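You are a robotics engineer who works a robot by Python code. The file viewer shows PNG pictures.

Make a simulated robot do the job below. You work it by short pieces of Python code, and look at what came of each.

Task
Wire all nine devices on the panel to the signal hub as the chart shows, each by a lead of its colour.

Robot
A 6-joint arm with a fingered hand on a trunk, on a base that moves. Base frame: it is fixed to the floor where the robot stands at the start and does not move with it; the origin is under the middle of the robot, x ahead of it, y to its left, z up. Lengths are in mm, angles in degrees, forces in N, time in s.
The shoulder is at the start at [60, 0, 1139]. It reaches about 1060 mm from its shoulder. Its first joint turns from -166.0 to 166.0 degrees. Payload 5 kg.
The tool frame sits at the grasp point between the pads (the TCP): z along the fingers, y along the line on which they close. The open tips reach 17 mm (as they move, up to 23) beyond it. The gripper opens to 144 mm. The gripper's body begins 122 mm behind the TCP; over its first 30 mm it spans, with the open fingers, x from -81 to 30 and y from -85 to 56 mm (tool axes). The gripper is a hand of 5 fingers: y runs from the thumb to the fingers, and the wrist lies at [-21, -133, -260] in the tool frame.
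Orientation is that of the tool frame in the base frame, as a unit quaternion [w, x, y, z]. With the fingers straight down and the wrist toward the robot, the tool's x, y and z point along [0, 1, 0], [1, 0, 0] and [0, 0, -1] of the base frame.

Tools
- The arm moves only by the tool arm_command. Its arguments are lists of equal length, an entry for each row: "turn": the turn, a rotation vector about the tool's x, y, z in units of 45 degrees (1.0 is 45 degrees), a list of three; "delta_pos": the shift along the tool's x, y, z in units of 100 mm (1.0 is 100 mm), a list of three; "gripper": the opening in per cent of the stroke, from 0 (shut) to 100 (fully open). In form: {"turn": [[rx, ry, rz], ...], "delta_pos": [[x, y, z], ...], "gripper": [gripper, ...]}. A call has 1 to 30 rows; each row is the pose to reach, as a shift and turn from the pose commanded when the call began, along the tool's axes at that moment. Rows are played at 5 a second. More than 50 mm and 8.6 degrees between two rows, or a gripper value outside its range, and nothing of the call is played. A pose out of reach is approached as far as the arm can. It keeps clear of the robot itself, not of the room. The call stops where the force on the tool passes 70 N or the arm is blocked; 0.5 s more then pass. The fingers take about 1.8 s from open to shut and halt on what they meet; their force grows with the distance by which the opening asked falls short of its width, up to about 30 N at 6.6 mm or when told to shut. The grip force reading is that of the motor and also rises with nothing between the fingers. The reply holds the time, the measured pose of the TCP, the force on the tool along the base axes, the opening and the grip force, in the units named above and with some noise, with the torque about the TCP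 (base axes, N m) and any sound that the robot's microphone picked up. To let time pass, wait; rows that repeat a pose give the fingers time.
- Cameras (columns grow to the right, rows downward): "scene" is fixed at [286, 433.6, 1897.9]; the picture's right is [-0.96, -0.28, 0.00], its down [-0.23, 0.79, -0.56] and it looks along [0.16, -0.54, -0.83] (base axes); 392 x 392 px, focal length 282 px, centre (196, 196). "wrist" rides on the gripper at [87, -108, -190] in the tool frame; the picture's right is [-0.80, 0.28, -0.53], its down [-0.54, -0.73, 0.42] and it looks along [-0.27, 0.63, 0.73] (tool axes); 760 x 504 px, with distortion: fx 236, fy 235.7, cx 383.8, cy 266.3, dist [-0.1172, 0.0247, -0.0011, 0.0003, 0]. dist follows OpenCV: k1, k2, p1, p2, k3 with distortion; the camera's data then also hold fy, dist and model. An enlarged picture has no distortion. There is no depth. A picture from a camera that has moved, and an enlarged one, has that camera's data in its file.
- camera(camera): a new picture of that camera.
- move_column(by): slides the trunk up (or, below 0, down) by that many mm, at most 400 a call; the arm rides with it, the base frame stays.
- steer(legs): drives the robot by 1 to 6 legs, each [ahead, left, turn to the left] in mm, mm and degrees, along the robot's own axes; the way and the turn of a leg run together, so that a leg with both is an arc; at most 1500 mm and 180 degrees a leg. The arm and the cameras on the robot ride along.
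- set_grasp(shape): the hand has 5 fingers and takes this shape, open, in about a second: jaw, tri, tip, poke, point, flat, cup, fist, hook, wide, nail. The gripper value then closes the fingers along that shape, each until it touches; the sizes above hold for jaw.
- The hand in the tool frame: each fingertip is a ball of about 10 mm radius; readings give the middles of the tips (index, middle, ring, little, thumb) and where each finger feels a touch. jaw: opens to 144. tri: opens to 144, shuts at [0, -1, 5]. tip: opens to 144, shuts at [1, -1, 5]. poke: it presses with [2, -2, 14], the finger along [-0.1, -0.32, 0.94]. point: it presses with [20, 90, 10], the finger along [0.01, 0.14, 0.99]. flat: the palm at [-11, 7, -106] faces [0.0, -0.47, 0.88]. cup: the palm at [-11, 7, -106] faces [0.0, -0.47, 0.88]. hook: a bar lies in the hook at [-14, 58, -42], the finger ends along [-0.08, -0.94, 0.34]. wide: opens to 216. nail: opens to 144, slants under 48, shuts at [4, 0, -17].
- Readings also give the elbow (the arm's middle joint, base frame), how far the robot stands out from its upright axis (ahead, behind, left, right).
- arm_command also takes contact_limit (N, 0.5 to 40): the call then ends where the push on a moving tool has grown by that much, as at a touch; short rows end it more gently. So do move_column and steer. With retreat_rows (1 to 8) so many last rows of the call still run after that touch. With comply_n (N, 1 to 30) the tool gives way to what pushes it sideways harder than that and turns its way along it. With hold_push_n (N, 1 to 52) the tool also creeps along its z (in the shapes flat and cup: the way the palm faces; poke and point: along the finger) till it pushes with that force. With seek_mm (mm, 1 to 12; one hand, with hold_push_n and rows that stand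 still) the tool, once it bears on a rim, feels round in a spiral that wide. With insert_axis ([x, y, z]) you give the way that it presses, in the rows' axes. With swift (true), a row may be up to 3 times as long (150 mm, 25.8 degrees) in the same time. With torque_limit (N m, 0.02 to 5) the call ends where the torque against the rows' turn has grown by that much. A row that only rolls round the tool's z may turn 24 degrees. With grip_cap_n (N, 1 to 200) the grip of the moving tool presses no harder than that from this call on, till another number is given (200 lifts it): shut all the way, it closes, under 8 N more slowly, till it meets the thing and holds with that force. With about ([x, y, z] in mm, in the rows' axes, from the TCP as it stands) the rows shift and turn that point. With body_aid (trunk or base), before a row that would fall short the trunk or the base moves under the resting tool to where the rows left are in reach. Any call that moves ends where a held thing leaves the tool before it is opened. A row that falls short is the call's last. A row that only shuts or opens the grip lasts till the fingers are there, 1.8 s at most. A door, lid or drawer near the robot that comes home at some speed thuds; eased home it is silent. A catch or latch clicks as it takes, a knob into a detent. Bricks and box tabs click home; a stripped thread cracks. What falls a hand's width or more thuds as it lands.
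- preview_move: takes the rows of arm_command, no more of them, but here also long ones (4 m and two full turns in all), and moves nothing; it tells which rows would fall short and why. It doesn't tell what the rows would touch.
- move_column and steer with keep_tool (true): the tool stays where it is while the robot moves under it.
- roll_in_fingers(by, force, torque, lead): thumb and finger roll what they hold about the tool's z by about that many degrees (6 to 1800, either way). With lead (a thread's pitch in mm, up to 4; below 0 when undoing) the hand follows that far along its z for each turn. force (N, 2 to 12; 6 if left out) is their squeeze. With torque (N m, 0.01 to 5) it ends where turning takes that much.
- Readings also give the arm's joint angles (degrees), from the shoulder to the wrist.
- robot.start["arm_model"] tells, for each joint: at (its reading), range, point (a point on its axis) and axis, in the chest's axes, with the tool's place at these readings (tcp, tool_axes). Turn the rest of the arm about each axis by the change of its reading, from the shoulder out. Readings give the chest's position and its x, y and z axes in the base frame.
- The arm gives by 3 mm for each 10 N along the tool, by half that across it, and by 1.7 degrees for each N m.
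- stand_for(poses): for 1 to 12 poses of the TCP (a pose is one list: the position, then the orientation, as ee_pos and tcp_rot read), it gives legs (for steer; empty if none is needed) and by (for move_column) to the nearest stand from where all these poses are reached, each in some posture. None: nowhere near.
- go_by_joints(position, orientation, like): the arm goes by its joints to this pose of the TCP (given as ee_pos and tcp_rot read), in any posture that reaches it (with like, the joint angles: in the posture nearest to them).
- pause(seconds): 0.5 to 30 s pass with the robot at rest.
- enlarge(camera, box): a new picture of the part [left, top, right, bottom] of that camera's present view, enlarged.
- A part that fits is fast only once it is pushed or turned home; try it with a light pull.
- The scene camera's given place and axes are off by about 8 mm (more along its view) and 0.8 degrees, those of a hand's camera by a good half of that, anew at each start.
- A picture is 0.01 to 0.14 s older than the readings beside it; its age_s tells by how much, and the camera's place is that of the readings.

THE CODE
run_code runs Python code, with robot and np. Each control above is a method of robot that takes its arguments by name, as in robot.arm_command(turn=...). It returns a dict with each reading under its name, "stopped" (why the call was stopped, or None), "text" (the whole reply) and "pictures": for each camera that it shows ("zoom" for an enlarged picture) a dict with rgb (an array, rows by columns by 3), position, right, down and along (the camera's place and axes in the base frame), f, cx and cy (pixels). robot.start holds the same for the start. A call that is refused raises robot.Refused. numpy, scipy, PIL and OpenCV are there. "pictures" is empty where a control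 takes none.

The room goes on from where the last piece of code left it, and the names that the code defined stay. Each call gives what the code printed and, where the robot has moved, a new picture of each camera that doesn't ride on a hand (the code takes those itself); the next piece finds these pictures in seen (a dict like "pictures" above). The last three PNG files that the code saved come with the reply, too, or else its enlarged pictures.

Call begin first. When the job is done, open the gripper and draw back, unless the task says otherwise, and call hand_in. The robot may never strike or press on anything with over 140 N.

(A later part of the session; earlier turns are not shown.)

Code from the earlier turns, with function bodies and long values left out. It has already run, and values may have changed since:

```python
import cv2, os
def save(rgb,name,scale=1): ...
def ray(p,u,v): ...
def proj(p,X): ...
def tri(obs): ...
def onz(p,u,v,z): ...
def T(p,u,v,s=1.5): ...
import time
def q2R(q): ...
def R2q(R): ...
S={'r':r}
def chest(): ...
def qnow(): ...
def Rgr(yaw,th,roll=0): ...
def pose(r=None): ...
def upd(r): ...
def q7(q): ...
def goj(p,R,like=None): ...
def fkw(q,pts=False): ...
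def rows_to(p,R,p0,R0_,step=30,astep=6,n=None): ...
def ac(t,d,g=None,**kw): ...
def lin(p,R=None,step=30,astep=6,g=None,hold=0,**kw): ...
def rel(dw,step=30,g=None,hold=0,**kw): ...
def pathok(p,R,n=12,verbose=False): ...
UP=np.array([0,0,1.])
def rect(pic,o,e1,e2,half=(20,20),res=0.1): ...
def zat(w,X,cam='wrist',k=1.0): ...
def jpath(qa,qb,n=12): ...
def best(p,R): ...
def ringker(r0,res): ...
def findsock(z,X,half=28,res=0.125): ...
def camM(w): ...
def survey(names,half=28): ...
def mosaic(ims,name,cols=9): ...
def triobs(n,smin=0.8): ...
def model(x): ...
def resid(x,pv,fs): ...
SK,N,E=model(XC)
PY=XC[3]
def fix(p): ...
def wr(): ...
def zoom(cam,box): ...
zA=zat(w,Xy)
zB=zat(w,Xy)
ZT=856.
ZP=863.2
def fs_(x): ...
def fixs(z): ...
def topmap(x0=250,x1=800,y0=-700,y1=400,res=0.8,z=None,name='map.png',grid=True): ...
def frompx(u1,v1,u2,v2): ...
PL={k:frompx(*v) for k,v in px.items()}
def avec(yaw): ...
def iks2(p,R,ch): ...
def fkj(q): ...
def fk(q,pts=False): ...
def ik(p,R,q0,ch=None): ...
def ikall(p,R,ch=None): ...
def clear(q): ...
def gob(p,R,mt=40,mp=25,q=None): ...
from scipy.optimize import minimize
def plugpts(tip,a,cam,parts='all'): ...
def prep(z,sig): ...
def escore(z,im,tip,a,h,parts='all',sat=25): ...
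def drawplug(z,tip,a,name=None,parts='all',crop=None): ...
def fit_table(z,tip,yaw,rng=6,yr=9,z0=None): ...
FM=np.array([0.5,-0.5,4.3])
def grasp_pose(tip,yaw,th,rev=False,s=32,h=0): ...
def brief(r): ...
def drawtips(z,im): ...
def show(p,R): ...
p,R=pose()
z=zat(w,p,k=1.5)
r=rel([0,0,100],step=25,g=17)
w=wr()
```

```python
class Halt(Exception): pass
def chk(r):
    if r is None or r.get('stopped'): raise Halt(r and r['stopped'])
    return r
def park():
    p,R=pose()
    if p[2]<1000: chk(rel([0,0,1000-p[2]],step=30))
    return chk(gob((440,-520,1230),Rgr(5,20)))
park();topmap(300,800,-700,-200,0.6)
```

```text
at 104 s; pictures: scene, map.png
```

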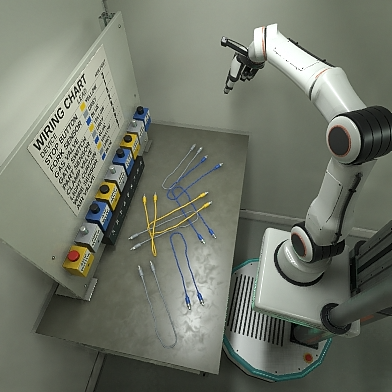

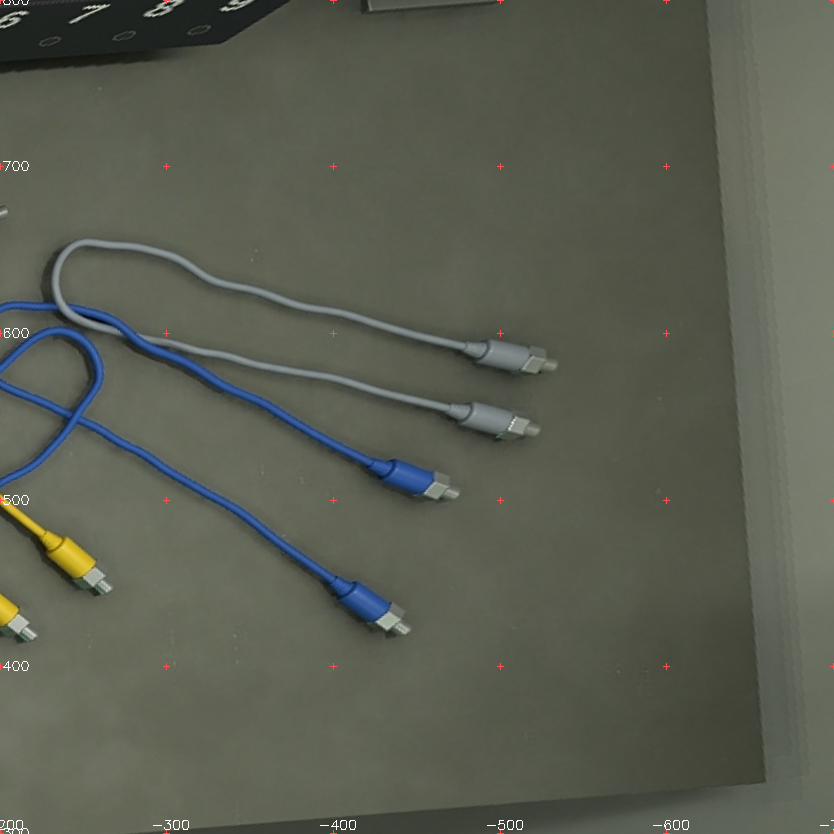

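```python
a=zoom('scene',[130,90,270,230]);b=zoom('scene',[220,170,320,270]);save(np.hstack([a['rgb'],b['rgb']]),'a.png',1.8)
w=wr();save(w['rgb'],'b.png',1.8)
```

```text
at 104 s; pictures: a.png, b.png
```

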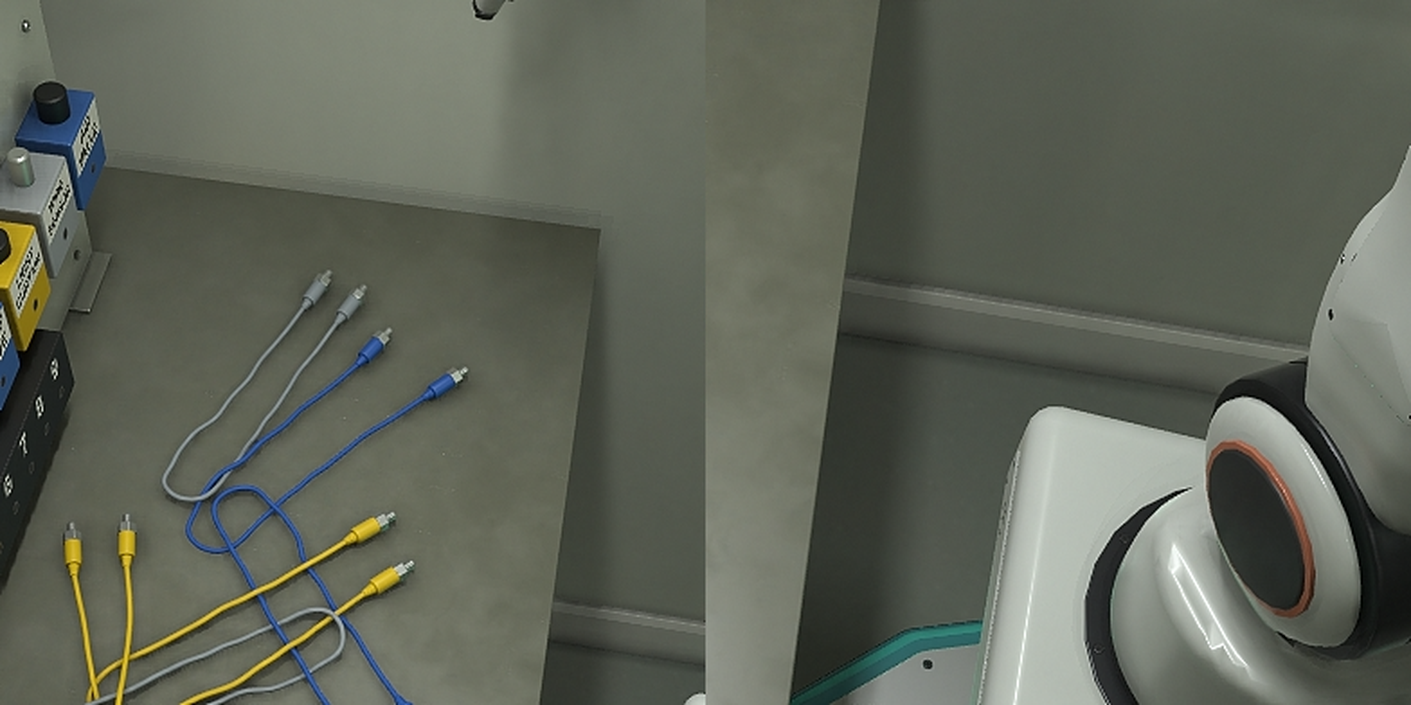

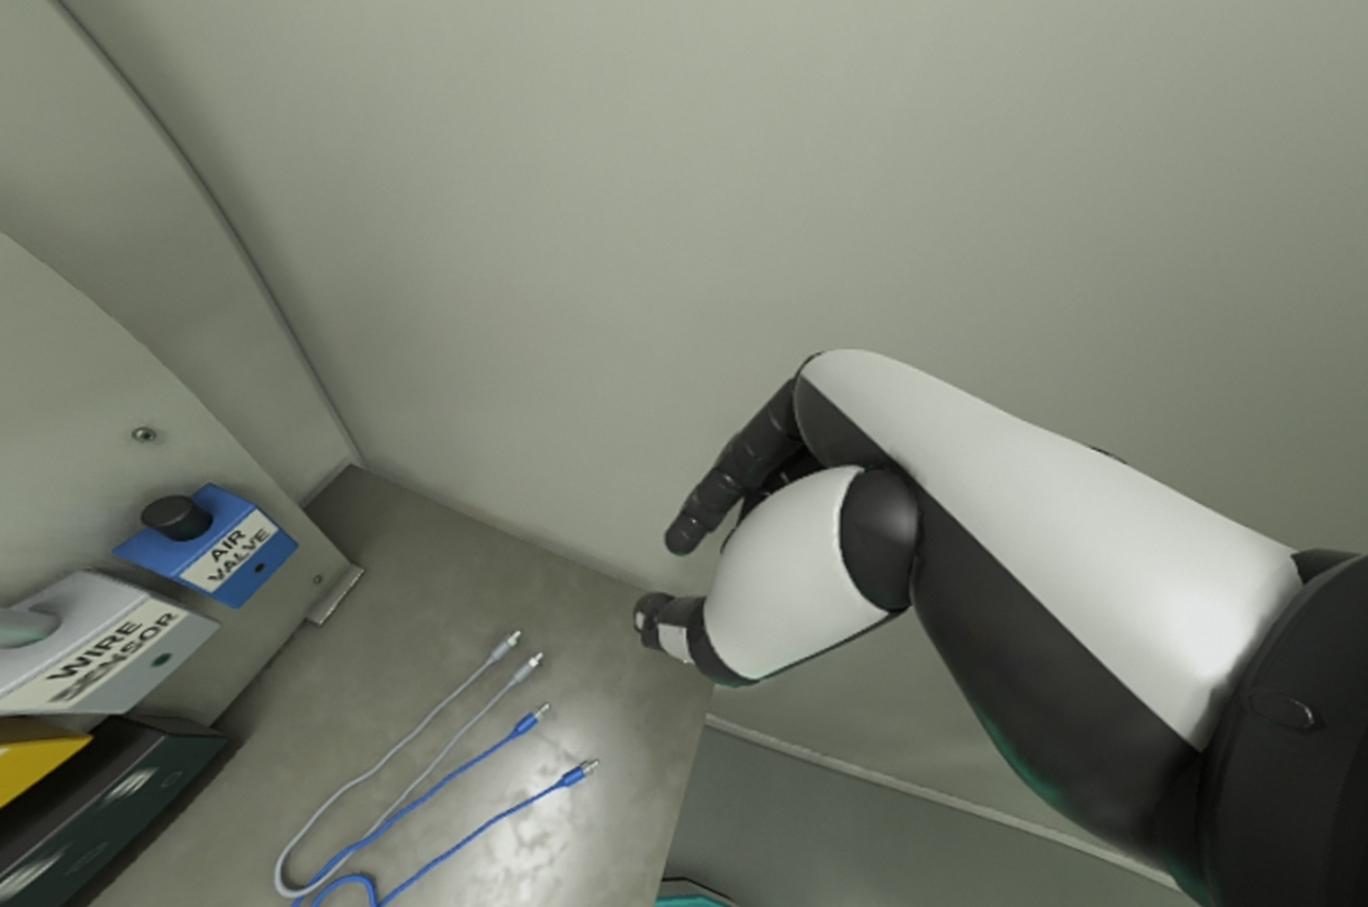

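```python
Rs=q2R([0,0.7071,0.7071,0])
for p in [(0,-460,1150),(50,-460,1000),(50,-460,850),(50,-460,700)]:
    print(p,show(p,Rs))
chk(gob((20,-450,1150),Rs))
w=wr();save(w['rgb'],'a.png',1.8);print(qnow())
```

```text
(0, -460, 1150) [([112, 12, 93, -110, -111, 100], (670, 155)), ([112, 12, 93, -2, 111, -152], (670, 155))]
(50, -460, 1000) [([107, 17, 108, -118, -85, 80], (648, 151)), ([107, 18, 108, 13, 85, -149], (648, 151))]
(50, -460, 850) [([107, 33, 110, -118, -68, 61], (648, 151)), ([107, 33, 110, 24, 68, -156], (648, 151))]
(50, -460, 700) [([107, 53, 104, -114, -56, 45], (648, 151)), ([107, 53, 104, 36, 56, -165], (648, 151))]
path too close [279 336 -74] [ 110.42    9.37   95.95 -110.65 -108.85   99.64]
[ 110.2    8.9   96.4   -0.4  108.3 -149.7]
at 110 s; pictures: scene, a.png
```

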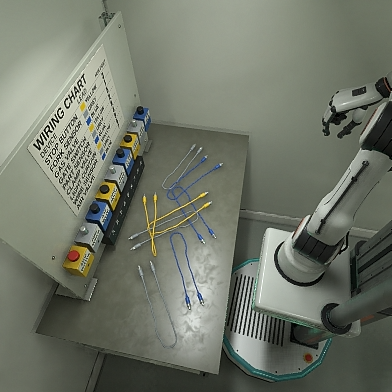

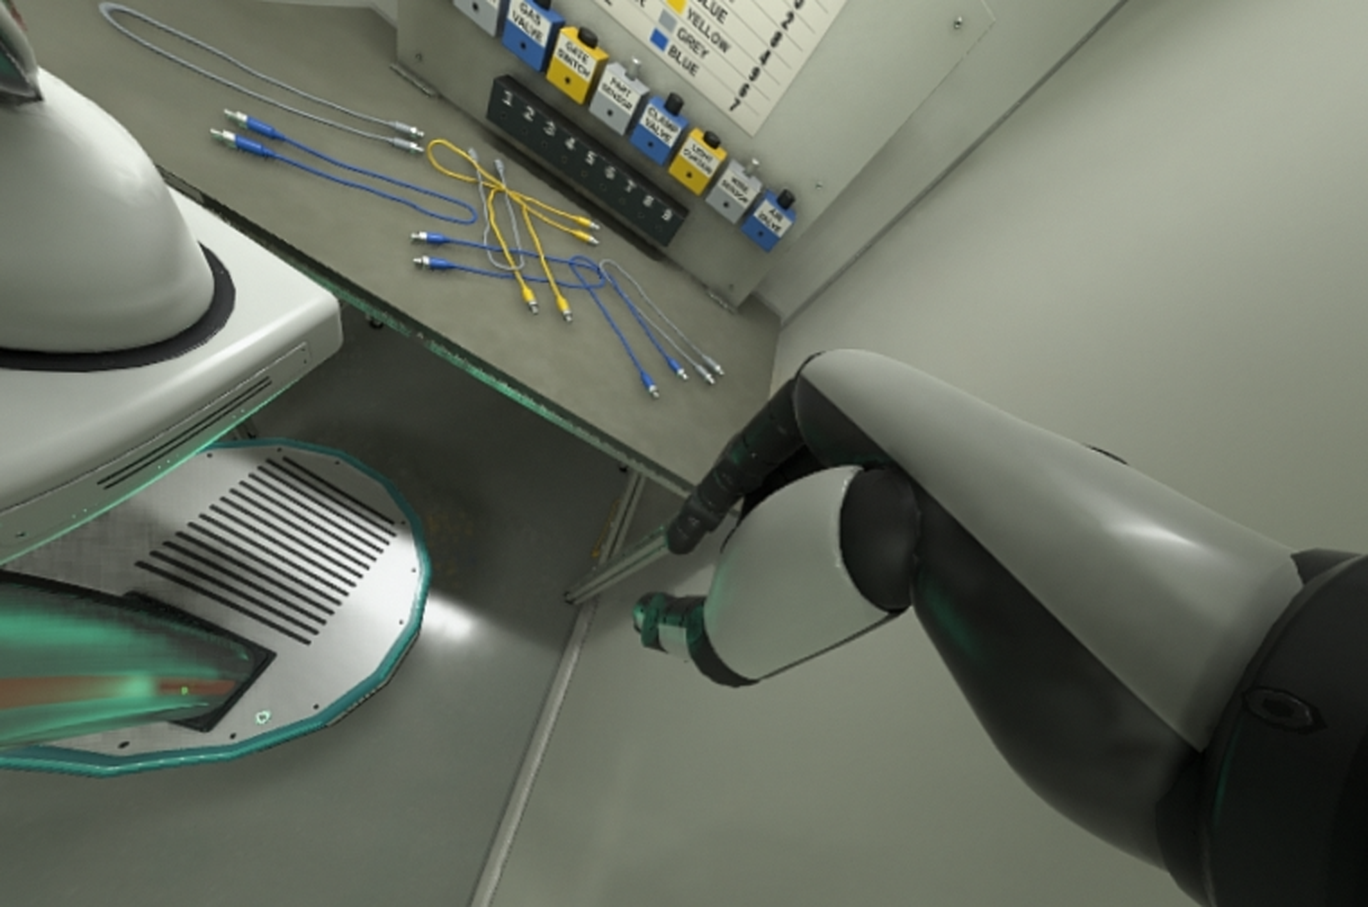

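```python
f1=zoom('wrist',[270,255,396,339]);save(f1['rgb'],'a.png',1.5)
print(pathok((20,-480,700),Rs))
chk(lin((20,-480,700),Rs,step=30,hold=2))
w=wr();save(w['rgb'],'b.png',1.8)
X=onz(f1,380,280,5);print(X)
f2=zat(w,X,k=1.3);save(f2['rgb'],'c.png',1.8)
```

```text
(np.float64(0.003532260920823948), np.float64(5.791380334871931), array([ 109.01,   55.13,   98.4 ,   30.9 ,   59.79, -163.28]))
[ 569.87 -630.61    5.  ]
at 113 s; pictures: scene, a.png, b.png, c.png
```

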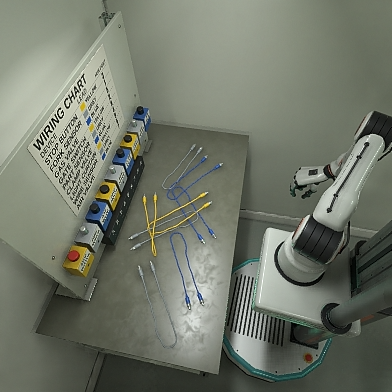

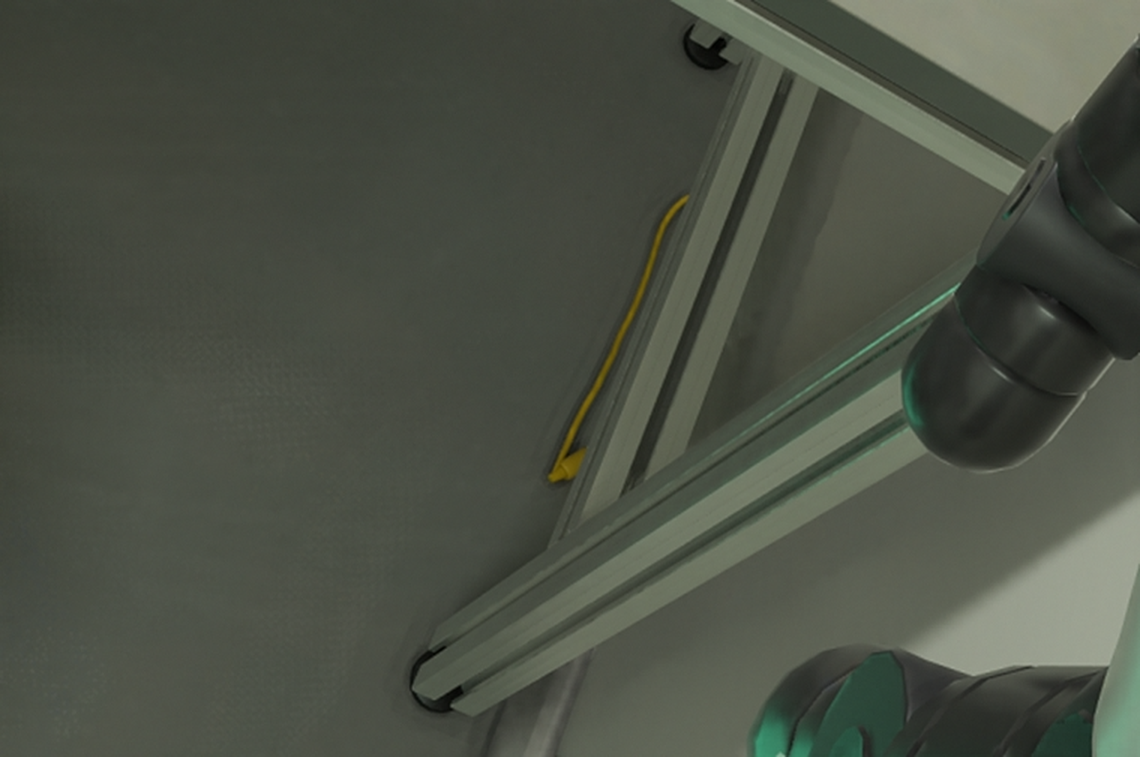

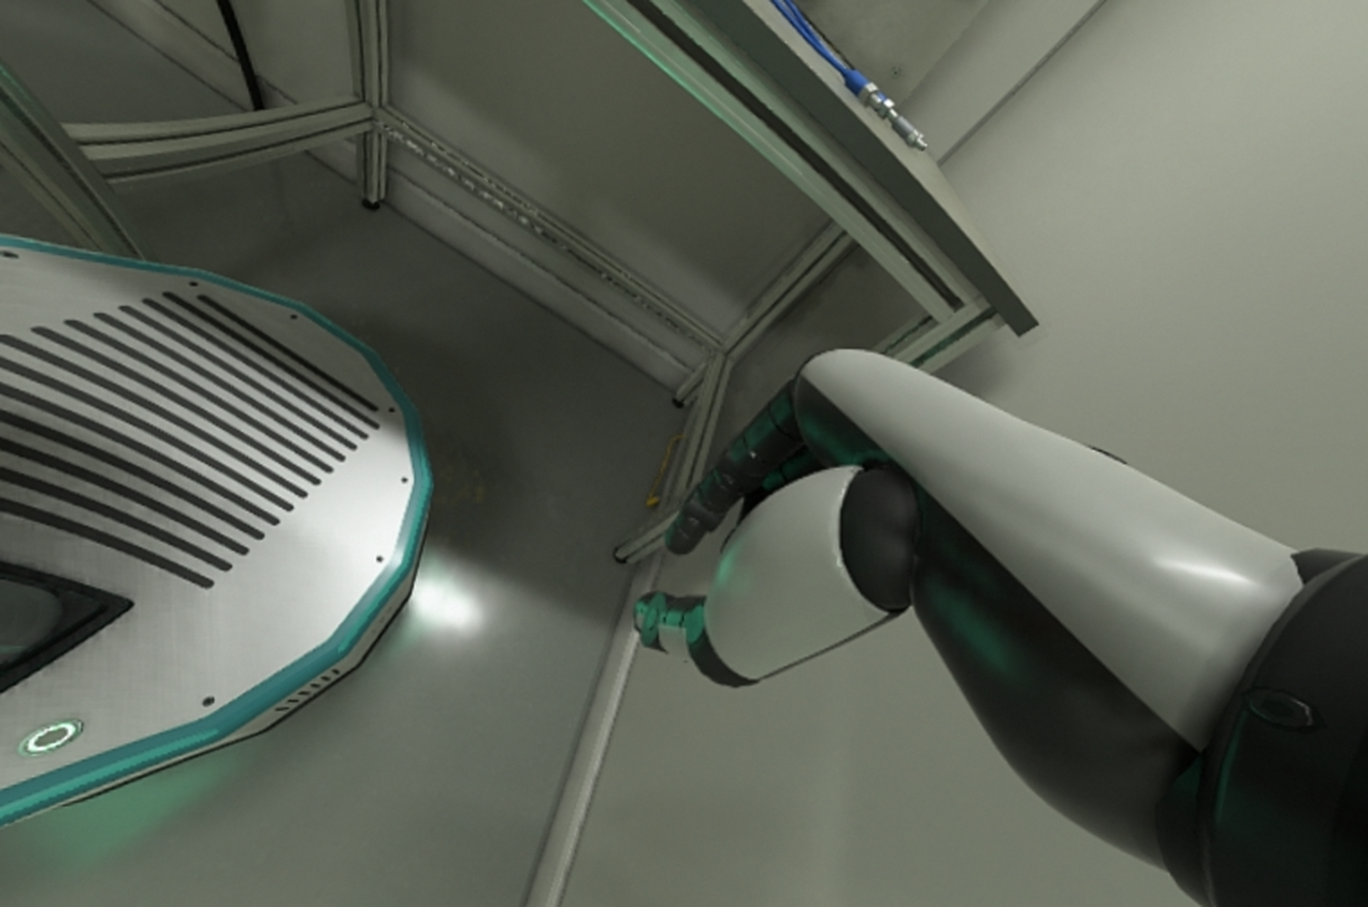

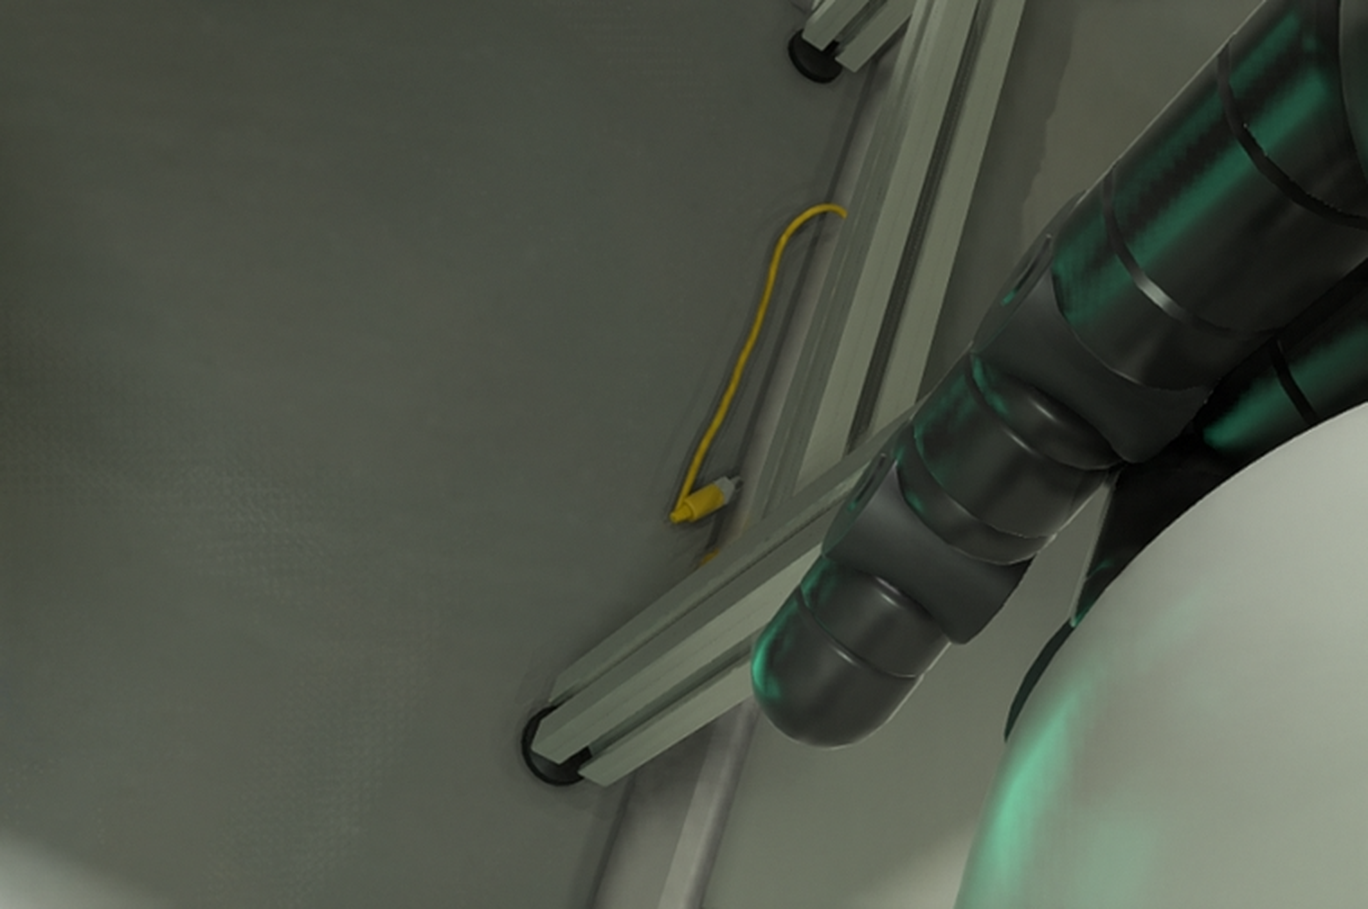

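```python
FL=[f1,f2]
chk(lin((20,-450,1150),Rs,step=30))
tip,yaw=PL['gB2']
def grasp_pose(tip,yaw,th,rev=False,s=32,h=0,roll=0):
    R=Rgr(yaw+(180 if rev else 0),th,roll);m=tip-avec(yaw)*s;m=np.array([m[0],m[1],ZT+11+h])
    return m-R@FM,R
p,R=grasp_pose(tip,yaw,30,roll=8,h=45)
print(show(p,R),R[:,1])
chk(gob((440,-400,1230),Rgr(5,20)))
chk(gob(p+UP*100-avec(yaw)*45,R))
chk(lin(p-avec(yaw)*45,R,hold=2))
w=wr();z=zat(w,tip-avec(yaw)*27);t2,y2,s_=fit_table(z,tip,yaw);print(tip,yaw,t2,y2,s_)
drawplug(z,t2,avec(y2),'a.png')
```

```text
[([-1, 19, 126, 23, -6, 33], (41, 574)), ([-1, 19, 126, -160, 6, -150], (41, 574))] [ 0.75 -0.64 -0.14]
[672.77  81.7  863.2 ] 49.398705354995506 [671.59  81.62 863.2 ] 50.63246385700116 0.36202940019595914
at 128 s; pictures: scene, a.png
```

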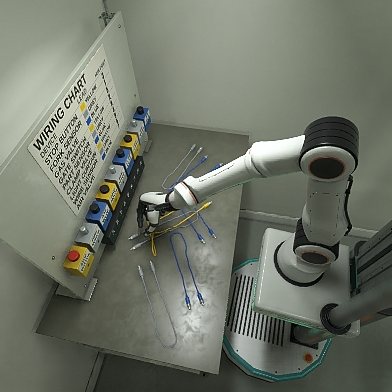

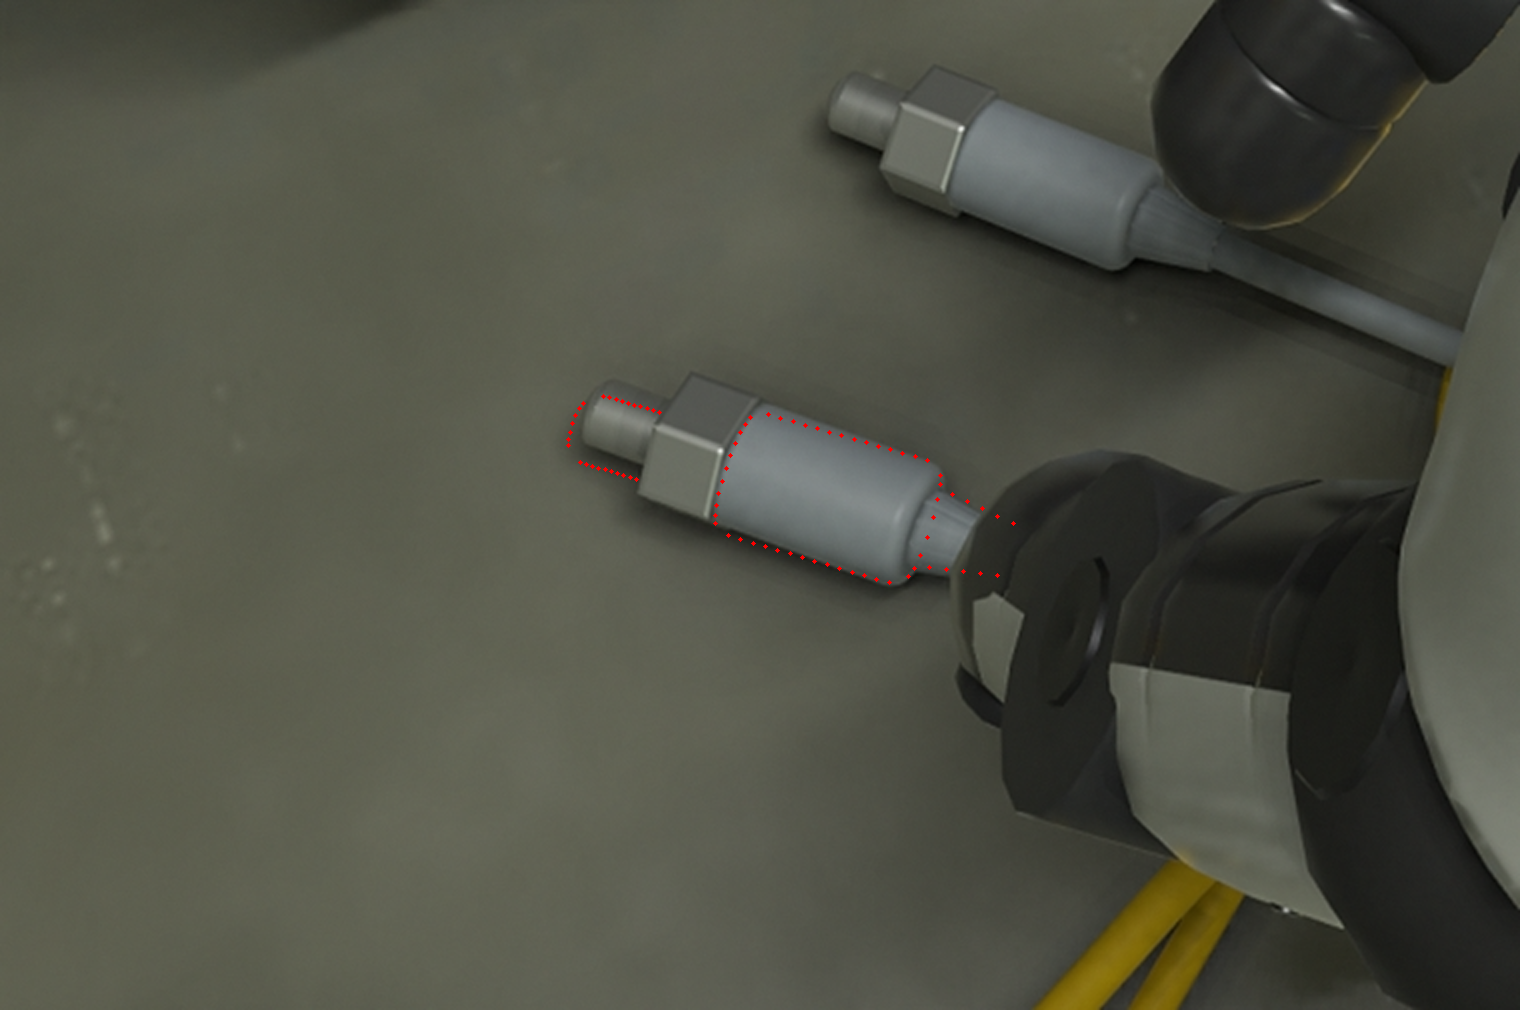

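```python
def plugpts(tip,a,cam,parts='all'):
    v=tip-a*22-cam;v/=np.linalg.norm(v);s=np.cross(a,v);s/=np.linalg.norm(s);u=np.cross(s,a)
    if u@v>0: u=-u
    av=a@v;sg=1 if av>0 else -1;ct=abs(av)/np.sqrt(1-av*av)
    P=[];Nn=[];W=[]
    def side(s0,s1,r0,r1,n,w):
        ss=np.linspace(s0,s1,n);rr=np.linspace(r0,r1,n)
        for k in (1,-1):
            P.append(tip-ss[:,None]*a+k*rr[:,None]*s);Nn.append(np.tile(k*s,(n,1)));W.append(np.full(n,w))
    def arc(s0,r,d,angs,w):
        ph=np.radians(angs);rad=np.sin(ph)[:,None]*s+np.cos(ph)[:,None]*u*d
        P.append(tip-s0*a+r*rad);tg=np.cos(ph)[:,None]*s-np.sin(ph)[:,None]*u*d
        nn=np.cross(tg,v);Nn.append(nn/np.linalg.norm(nn,axis=1)[:,None]);W.append(np.full(len(ph),w))
    side(1.8,10.7-(ct*7 if av>0 else 0),3.97,3.97,10,1.5)
    if ct<0.8: arc(0.1,2.8,sg,np.linspace(-60,60,7),1.5)
    else: arc(1.4,3.9,sg,np.linspace(-60,60,7),1.5)
    arc(20.7,7.25,1,np.linspace(-65,65,11),1.)
    k=1 if parts=='all' else 0.6
    side(21.5,41.3,7.25,7.25,16,k);side(45.5+(ct*6 if av<0 else 0),53.5,4.3-(ct if av<0 else 0),2.95,5,.7*k)
    arc(43.5,6.2,-sg,np.array([-80,-68,-56,56,68,80.]),k)
    return np.vstack(P),np.vstack(Nn),np.concatenate(W)
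def escore(z,im,tip,a,h,parts='all',sat=12):
    P,Nn,W=plugpts(tip,a,z['position'],parts)
    uv=proj(z,np.stack([P+Nn*h,P-Nn*h,P+Nn*3*h,P-Nn*3*h])).astype(np.float32)
    c=cv2.remap(im,uv[...,0],uv[...,1],cv2.INTER_LINEAR,borderMode=cv2.BORDER_REPLICATE)
    d=np.linalg.norm((c[0]-c[1])-0.25*(c[2]-c[3]),axis=1)
    return (W*d/(d+sat)).sum()/W.sum()
def fit_table(z,tip,yaw,rng=5,yr=9,z0=None):
    tip=np.array(tip,float);tip[2]=ZP if z0 is None else z0;c=tip-avec(yaw)*27;mm=z['f']/np.linalg.norm(c-z['position'])
    im=prep(z,0.2*mm);cand=[]
    for dy in np.arange(-yr,yr+.1,2):
        a=avec(yaw+dy);b=avec(yaw+dy+90)
        for i in np.arange(-rng,rng+.1,1.25):
            for j in np.arange(-rng,rng+.1,.7):
                cc=c+a*i+b*j;cand.append((escore(z,im,cc+a*27,a,0.45),cc[0],cc[1],yaw+dy))
    cand.sort(reverse=True);im=prep(z,0.6);res=[]
    for cnd in cand[:8]:
        x=np.array(cnd[1:])
        for h in (0.35,0.2):
            f=lambda x:-escore(z,im,np.array([x[0],x[1],c[2]])+avec(x[2])*27,avec(x[2]),h)
            o=minimize(f,x,method='Nelder-Mead',options=dict(initial_simplex=x+np.vstack([np.zeros(3),np.diag([.5,.5,1.2])]),xatol=.03,fatol=2e-4));x=o.x
        res.append((o.fun,tuple(x)))
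    fn,x=min(res);return np.array([x[0],x[1],c[2]])+avec(x[2])*27,x[2],-fn
t0=time.time();t2,y2,s_=fit_table(z,tip,yaw);print(tip,yaw,t2,y2,s_,time.time()-t0)
i1=drawplug(z,t2,avec(y2),crop=280)
t3,y3,s3=fit_table(zA,*PL['yA2']);t4,y4,s4=fit_table(zB,*PL['yA2']);print(t3,y3,s3,t4,y4,s4)
save(np.hstack([i1,drawplug(zA,t3,avec(y3),crop=280),drawplug(zB,t4,avec(y4),crop=280)]),'a.png')
```

```text
[672.77  81.7  863.2 ] 49.398705354995506 [673.61  80.27 863.2 ] 46.88818839807324 0.4765294724120877 1.5797333717346191
[ 673.75 -201.65  863.2 ] -69.9714357986648 0.5641951676488473 [ 672.57 -201.56  863.2 ] -69.47632432191664 0.6066589612752619
at 128 s; pictures: a.png
```

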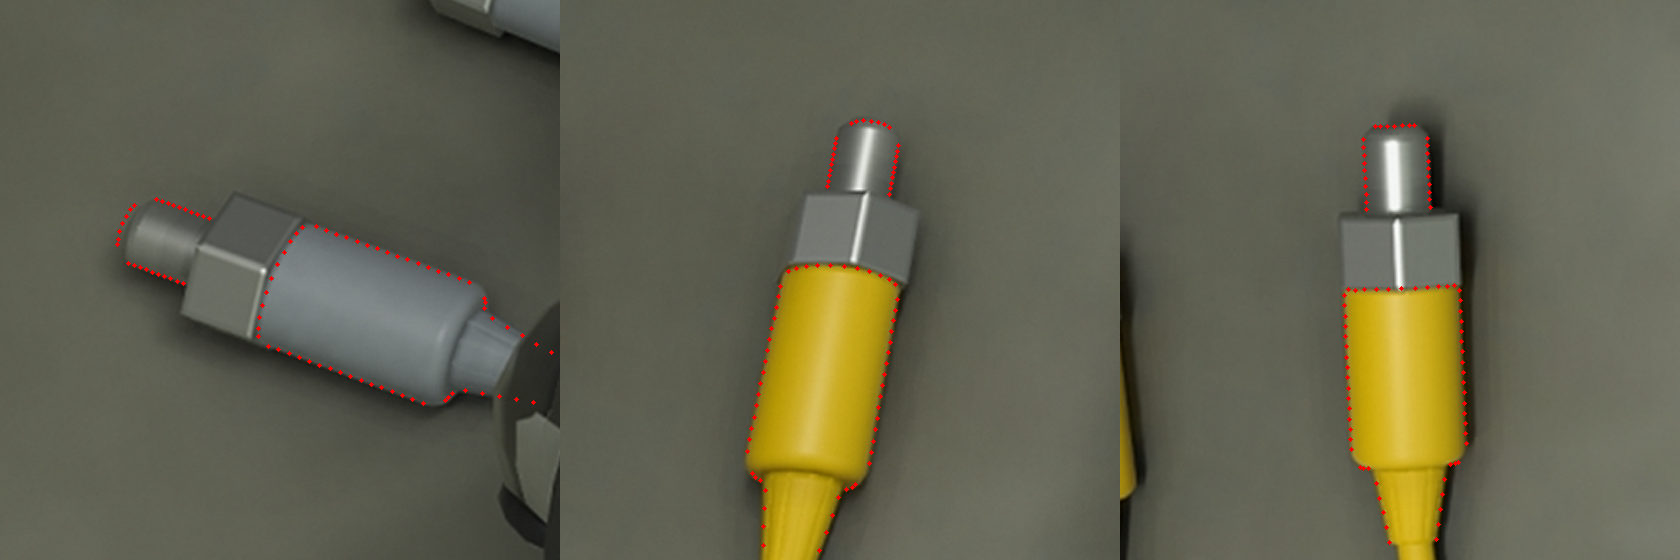

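```python
def touchw(r=None):
    r=r or S['r'];p,R=pose(r);t=r.get('touch')
    return None if t is None else [None if x is None else np.round(p+R@np.array(x),1).tolist() for x in (t[0],t[4])]
p,R=grasp_pose(t2,y2,30,roll=8)
chk(lin(p+UP*30,R,hold=1));r=chk(lin(p+UP*12,R,step=8,hold=2));print(r['ee_pos'],p)
r=lin(p-UP*3,R,step=1.2,contact_limit=3);brief(r);print(touchw())
for i in range(2):
    r=rel([0,0,-1.5],step=1.5,hold=2);brief(r);print(touchw())
w=wr();z=zat(w,t2-avec(y2)*27);im=drawplug(z,t2,avec(y2));drawtips(z,im);save(im,'a.png',0.7)
```

```text
[650.8, 55.4, 883.3] [650.69  54.36 870.37]
STOPPED: stopped in row 5: the force on the tool changed by as much as was asked; the commanded pose now lies on the row's line, as far along as the tool got
{'ee_pos': [650.0, 53.9, 880.0], 'contact_force': [0.2, 0.7, 0.4], 'mean force': None, 'gripper_width': 22.8, 'gripper_force': 0.3, 'touch': [[-6.5, 23.3, 15.5], None, None, None, None]} tips [-0.1, 22.9, 6.1] [-0.1, -23.7, 4.7] []
[[666.7, 41.2, 860.4], None]
{'ee_pos': [650.3, 53.6, 879.5], 'contact_force': [0.1, -1.1, 4.7], 'mean force': [-0.43, -0.58, 4.55], 'gripper_width': 22.7, 'gripper_force': 0.1, 'touch': [[-7.0, 21.7, 16.2], None, None, None, None]} tips [0.7, 21.2, 6.1] [-0.1, -23.7, 4.7] []
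[[665.7, 41.9, 859.2], None]
{'ee_pos': [651.1, 54.8, 879.7], 'contact_force': [0.1, 0.6, 6.4], 'mean force': [-0.35, -0.6, 5.96], 'gripper_width': 26.2, 'gripper_force': 0.2, 'touch': [[-7.1, 21.2, 14.4], None, None, None, None]} tips [0.4, 22.2, 4.3] [-0.1, -23.7, 4.7] []
[[665.6, 42.6, 861.1], None]
at 134 s; pictures: scene, a.png
```

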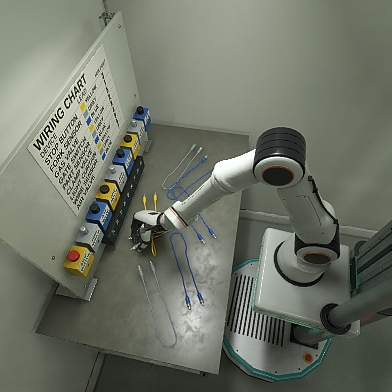

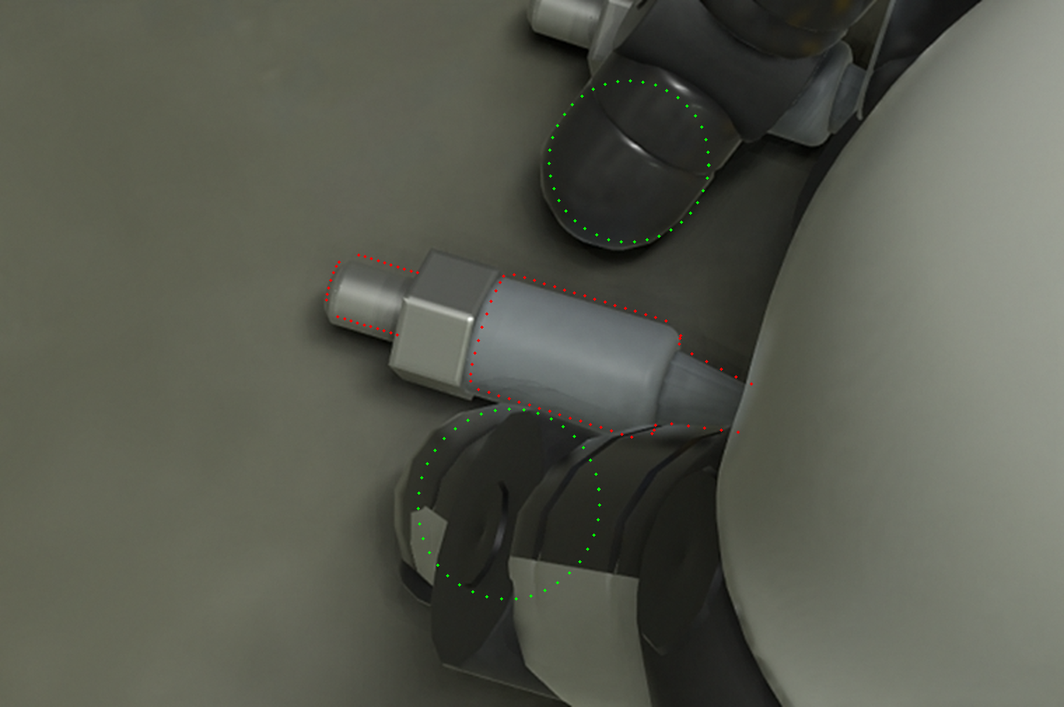

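```python
print(qnow())
ZT=860.;ZP=864.5
chk(rel([0,0,8],step=4))
p,R=grasp_pose(t2,y2,25,roll=3.5)
r=chk(lin(p+UP*10,R,step=8,astep=2,hold=2));print(r['ee_pos'],p,qnow())
r=lin(p-UP*3,R,step=1.2,contact_limit=6);brief(r);print(touchw())
r=rel([0,0,-1.5],step=1.5,hold=2);brief(r);print(touchw())
r=ac([[0,0,0]]*4,[[0,0,0]]*4,0,grip_cap_n=30);brief(r);print(touchw())
r=rel([0,0,10],step=3,hold=2);brief(r)
for i in range(3):
    r=upd(robot.pause(seconds=2));brief(r)
p,R=pose();w=wr();z=zat(w,p);save(z['rgb'],'a.png',1.5)
```

```text
[ -2.4  23.4 127.   28.4 -13.1  34.3]
[651.7, 53.2, 884.6] [650.71  54.76 874.65] [ -5.5  22.4 126.5  57.7 -16.1   5.6]
STOPPED: stopped in row 10: the force on the tool changed by as much as was asked; the commanded pose now lies on the row's line, as far along as the tool got
{'ee_pos': [650.6, 54.7, 879.5], 'contact_force': [-0.3, -0.3, 2.5], 'mean force': None, 'gripper_width': 21.5, 'gripper_force': 0.0, 'touch': [[-7.4, 22.5, 16.4], None, None, None, None]} tips [1.2, 21.8, 6.8] [-0.1, -23.7, 4.7] []
[[666.3, 40.1, 860.3], None]
{'ee_pos': [650.7, 54.2, 879.0], 'contact_force': [-0.2, 0.3, 4.9], 'mean force': [0.31, 1.07, 4.42], 'gripper_width': 24.0, 'gripper_force': 0.0, 'touch': [[-6.9, 23.1, 16.4], None, None, None, None]} tips [0.1, 22.1, 6.4] [-0.1, -23.7, 4.7] []
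[[667.2, 39.5, 860.0], None]
{'ee_pos': [650.9, 53.9, 877.4], 'contact_force': [0.4, 0.2, 1.9], 'mean force': [0.2, -0.09, 2.96], 'gripper_width': 9.4, 'gripper_force': 15.3, 'touch': [[0.2, 6.1, 7.3], None, None, None, [-1.2, -7.5, 6.1]]} tips [1.3, 12.3, 4.8] [0.5, -14.9, 4.2] []
[[657.3, 52.4, 870.5], [646.2, 60.4, 871.8]]
STOPPED: stopped in row 6: the held thing left the tool; the commanded pose is now the measured one
{'ee_pos': [651.5, 55.0, 886.4], 'contact_force': [-0.1, 0.1, 1.5], 'mean force': [0.47, -0.25, -0.32], 'gripper_width': 0.0, 'gripper_force': 4.9, 'touch': None} tips [2.0, 6.9, 4.7] [-0.6, -10.1, 4.2] []
{'ee_pos': [651.4, 54.9, 886.5], 'contact_force': [0.3, 0.1, 1.9], 'mean force': [-0.05, 0.01, 1.69], 'gripper_width': 0.0, 'gripper_force': 4.8, 'touch': None} tips [3.0, 6.3, 5.8] [-0.6, -10.1, 4.2] []
{'ee_pos': [651.3, 55.0, 886.5], 'contact_force': [-1.3, -0.6, 1.2], 'mean force': [0.02, -0.33, 1.44], 'gripper_width': 0.0, 'gripper_force': 10.8, 'touch': None} tips [2.1, 6.9, 5.9] [0.3, -8.9, 4.2] []
{'ee_pos': [651.8, 54.5, 887.5], 'contact_force': [0.5, -0.1, 4.0], 'mean force': [0.22, 0.2, 2.88], 'gripper_width': 0.0, 'gripper_force': 16.4, 'touch': None} tips [3.5, 4.6, 4.9] [-6.6, -5.9, 3.1] []
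at 150 s; pictures: scene, a.png
```

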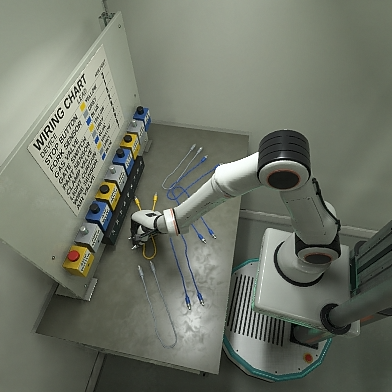

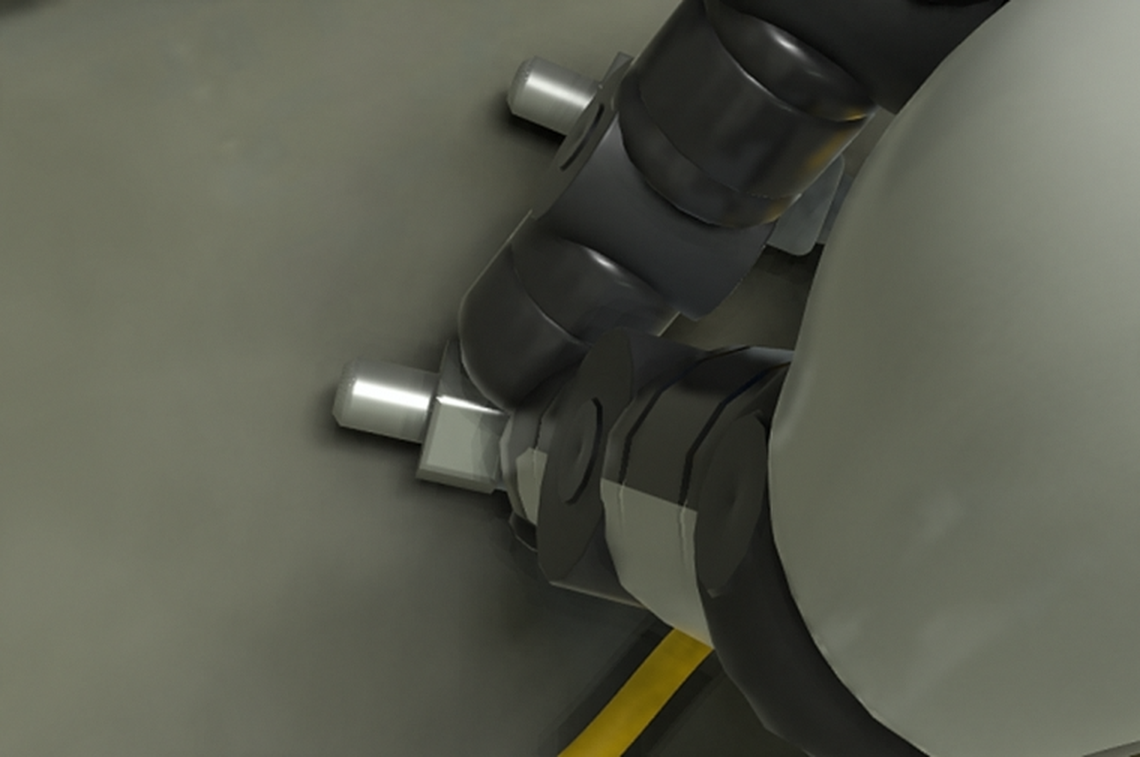

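```python
r=ac([[0,0,0]]*2,[[0,0,0]]*2,17)
chk(rel([0,0,90],step=20))
r=upd(robot.set_grasp(shape='nail'));r=ac([[0,0,0]]*2,[[0,0,0]]*2,17);brief(r);print(r['fingertips'])
FMS={'tip':np.array([0.5,-0.5,4.8]),'nail':np.array([3.2,0,-17.])};FM=FMS['nail']
p,R=grasp_pose(t2,y2,15,roll=0,h=45)
chk(lin(p-avec(y2)*50,R,hold=2));print(qnow())
w=wr();z=zat(w,t2-avec(y2)*27);t2,y2,s_=fit_table(z,t2,y2,yr=20);print(t2,y2,s_)
im=drawplug(z,t2,avec(y2));drawtips(z,im);save(im,'a.png',0.7)
p,R=pose();s0=fixs(robot.camera(camera='scene')['pictures']['scene']);zs=zat(s0,p+R@FM,'scene',0.8);save(zs['rgb'],'b.png',2)
```

```text
{'ee_pos': [651.1, 53.2, 977.2], 'contact_force': [-0.7, 0.9, 0.5], 'mean force': [-0.01, 0.02, -0.09], 'gripper_width': 24.4, 'gripper_force': 0.0, 'touch': None} tips [3.4, 23.8, -16.5] [2.6, -23.7, -17.9] []
[[3.4, 23.8, -16.5], [-12.4, -5.8, -66.9], [-35.4, -9.5, -78.5], [-51.1, -12.6, -87.3], [2.6, -23.7, -17.9]]
[ -6.9  17.5 129.1  90.3 -22.1 -29.7]
[671.94  76.48 864.5 ] 53.26442518570957 0.5508070457541435
at 160 s; pictures: scene, a.png, b.png
```

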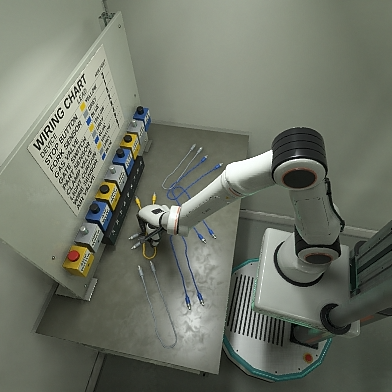

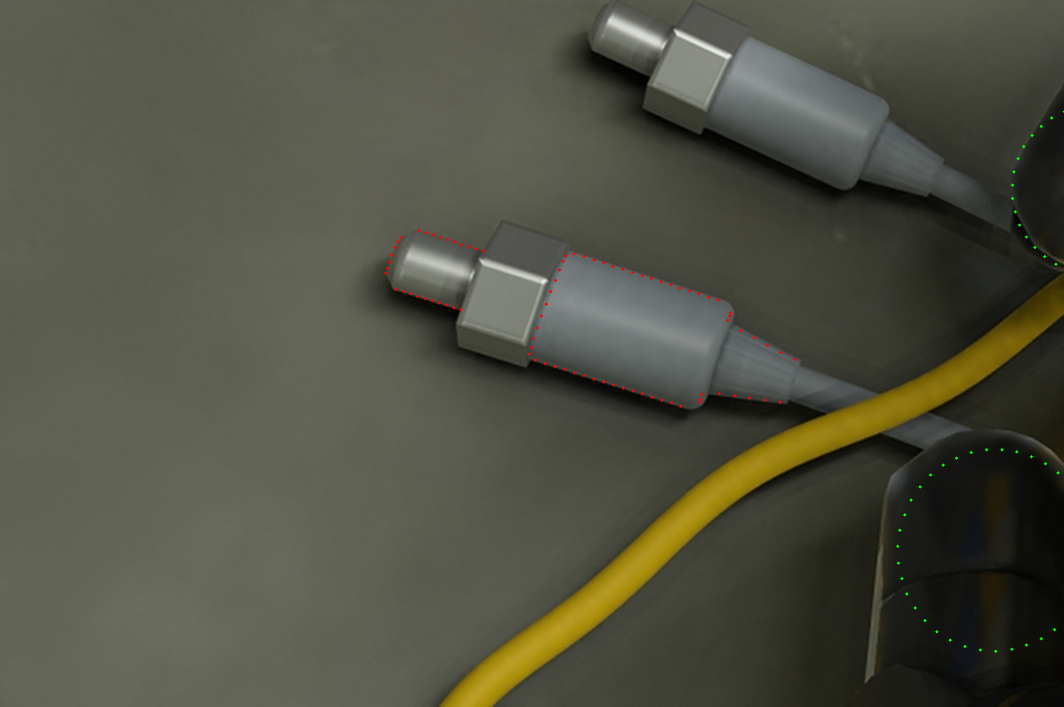

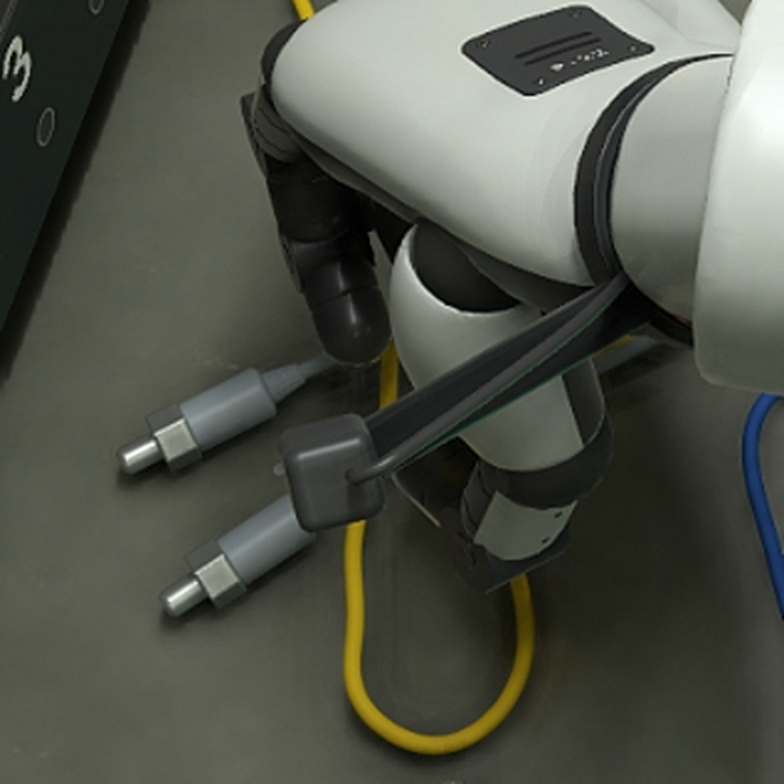

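```python
PL['gB2']=(t2,y2)
def look(tip,yaw,th,rev=False,roll=0,back=50,h=45,name='a.png',**kw):
    p,R=grasp_pose(tip,yaw,th,rev,roll=roll,h=h);p=p-avec(yaw+180*rev)*back
    p0,R0_=pose()
    e,j,q=pathok(p,R)
    if np.linalg.norm(p-p0)<150 and e<0.5 and j<6: chk(lin(p,R,hold=2))
    else:
        if p0[2]<940: chk(rel([0,0,950-p0[2]]))
        qs=sorted(ikall(grasp_pose(tip,yaw,th,rev,roll=roll)[0],R),key=lambda s:np.abs(s-qnow()).max()+0.2*np.abs(s-qnow()).sum())
        ok=False
        for qg in qs:
            q1,e1=ik(p,R,qg);q2,e2=ik(p+UP*50,R,q1)
            if e1<0.5 and e2<0.5 and gob(p+UP*50,R,q=q2): ok=True;break
        if not ok: raise Halt('no look pose')
        chk(lin(p,R,hold=2))
    w=wr();z=zat(w,tip-avec(yaw)*27);t2,y2,s_=fit_table(z,tip,yaw,**kw);print('look',tip,round(yaw,1),'->',t2,round(y2,1),round(s_,2),qnow())
    im=drawplug(z,t2,avec(y2));save(im,name,0.5)
    return t2,y2
tip,yaw=PL['bB2']
print(show(*grasp_pose(tip,yaw,15)))
t2,y2=look(tip,yaw,15)
```

```text
[([39, 21, 134, -110, -59, 72], (248, 381)), ([39, 21, 134, 38, 59, -140], (248, 381))]
look [360.11 -52.91 863.2 ] 135.0 -> [361.63 -49.16 864.5 ] 134.6 0.61 [  39.3   19.3  126.    30.    66.4 -132.5]
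at 167 s; pictures: scene, a.png
```

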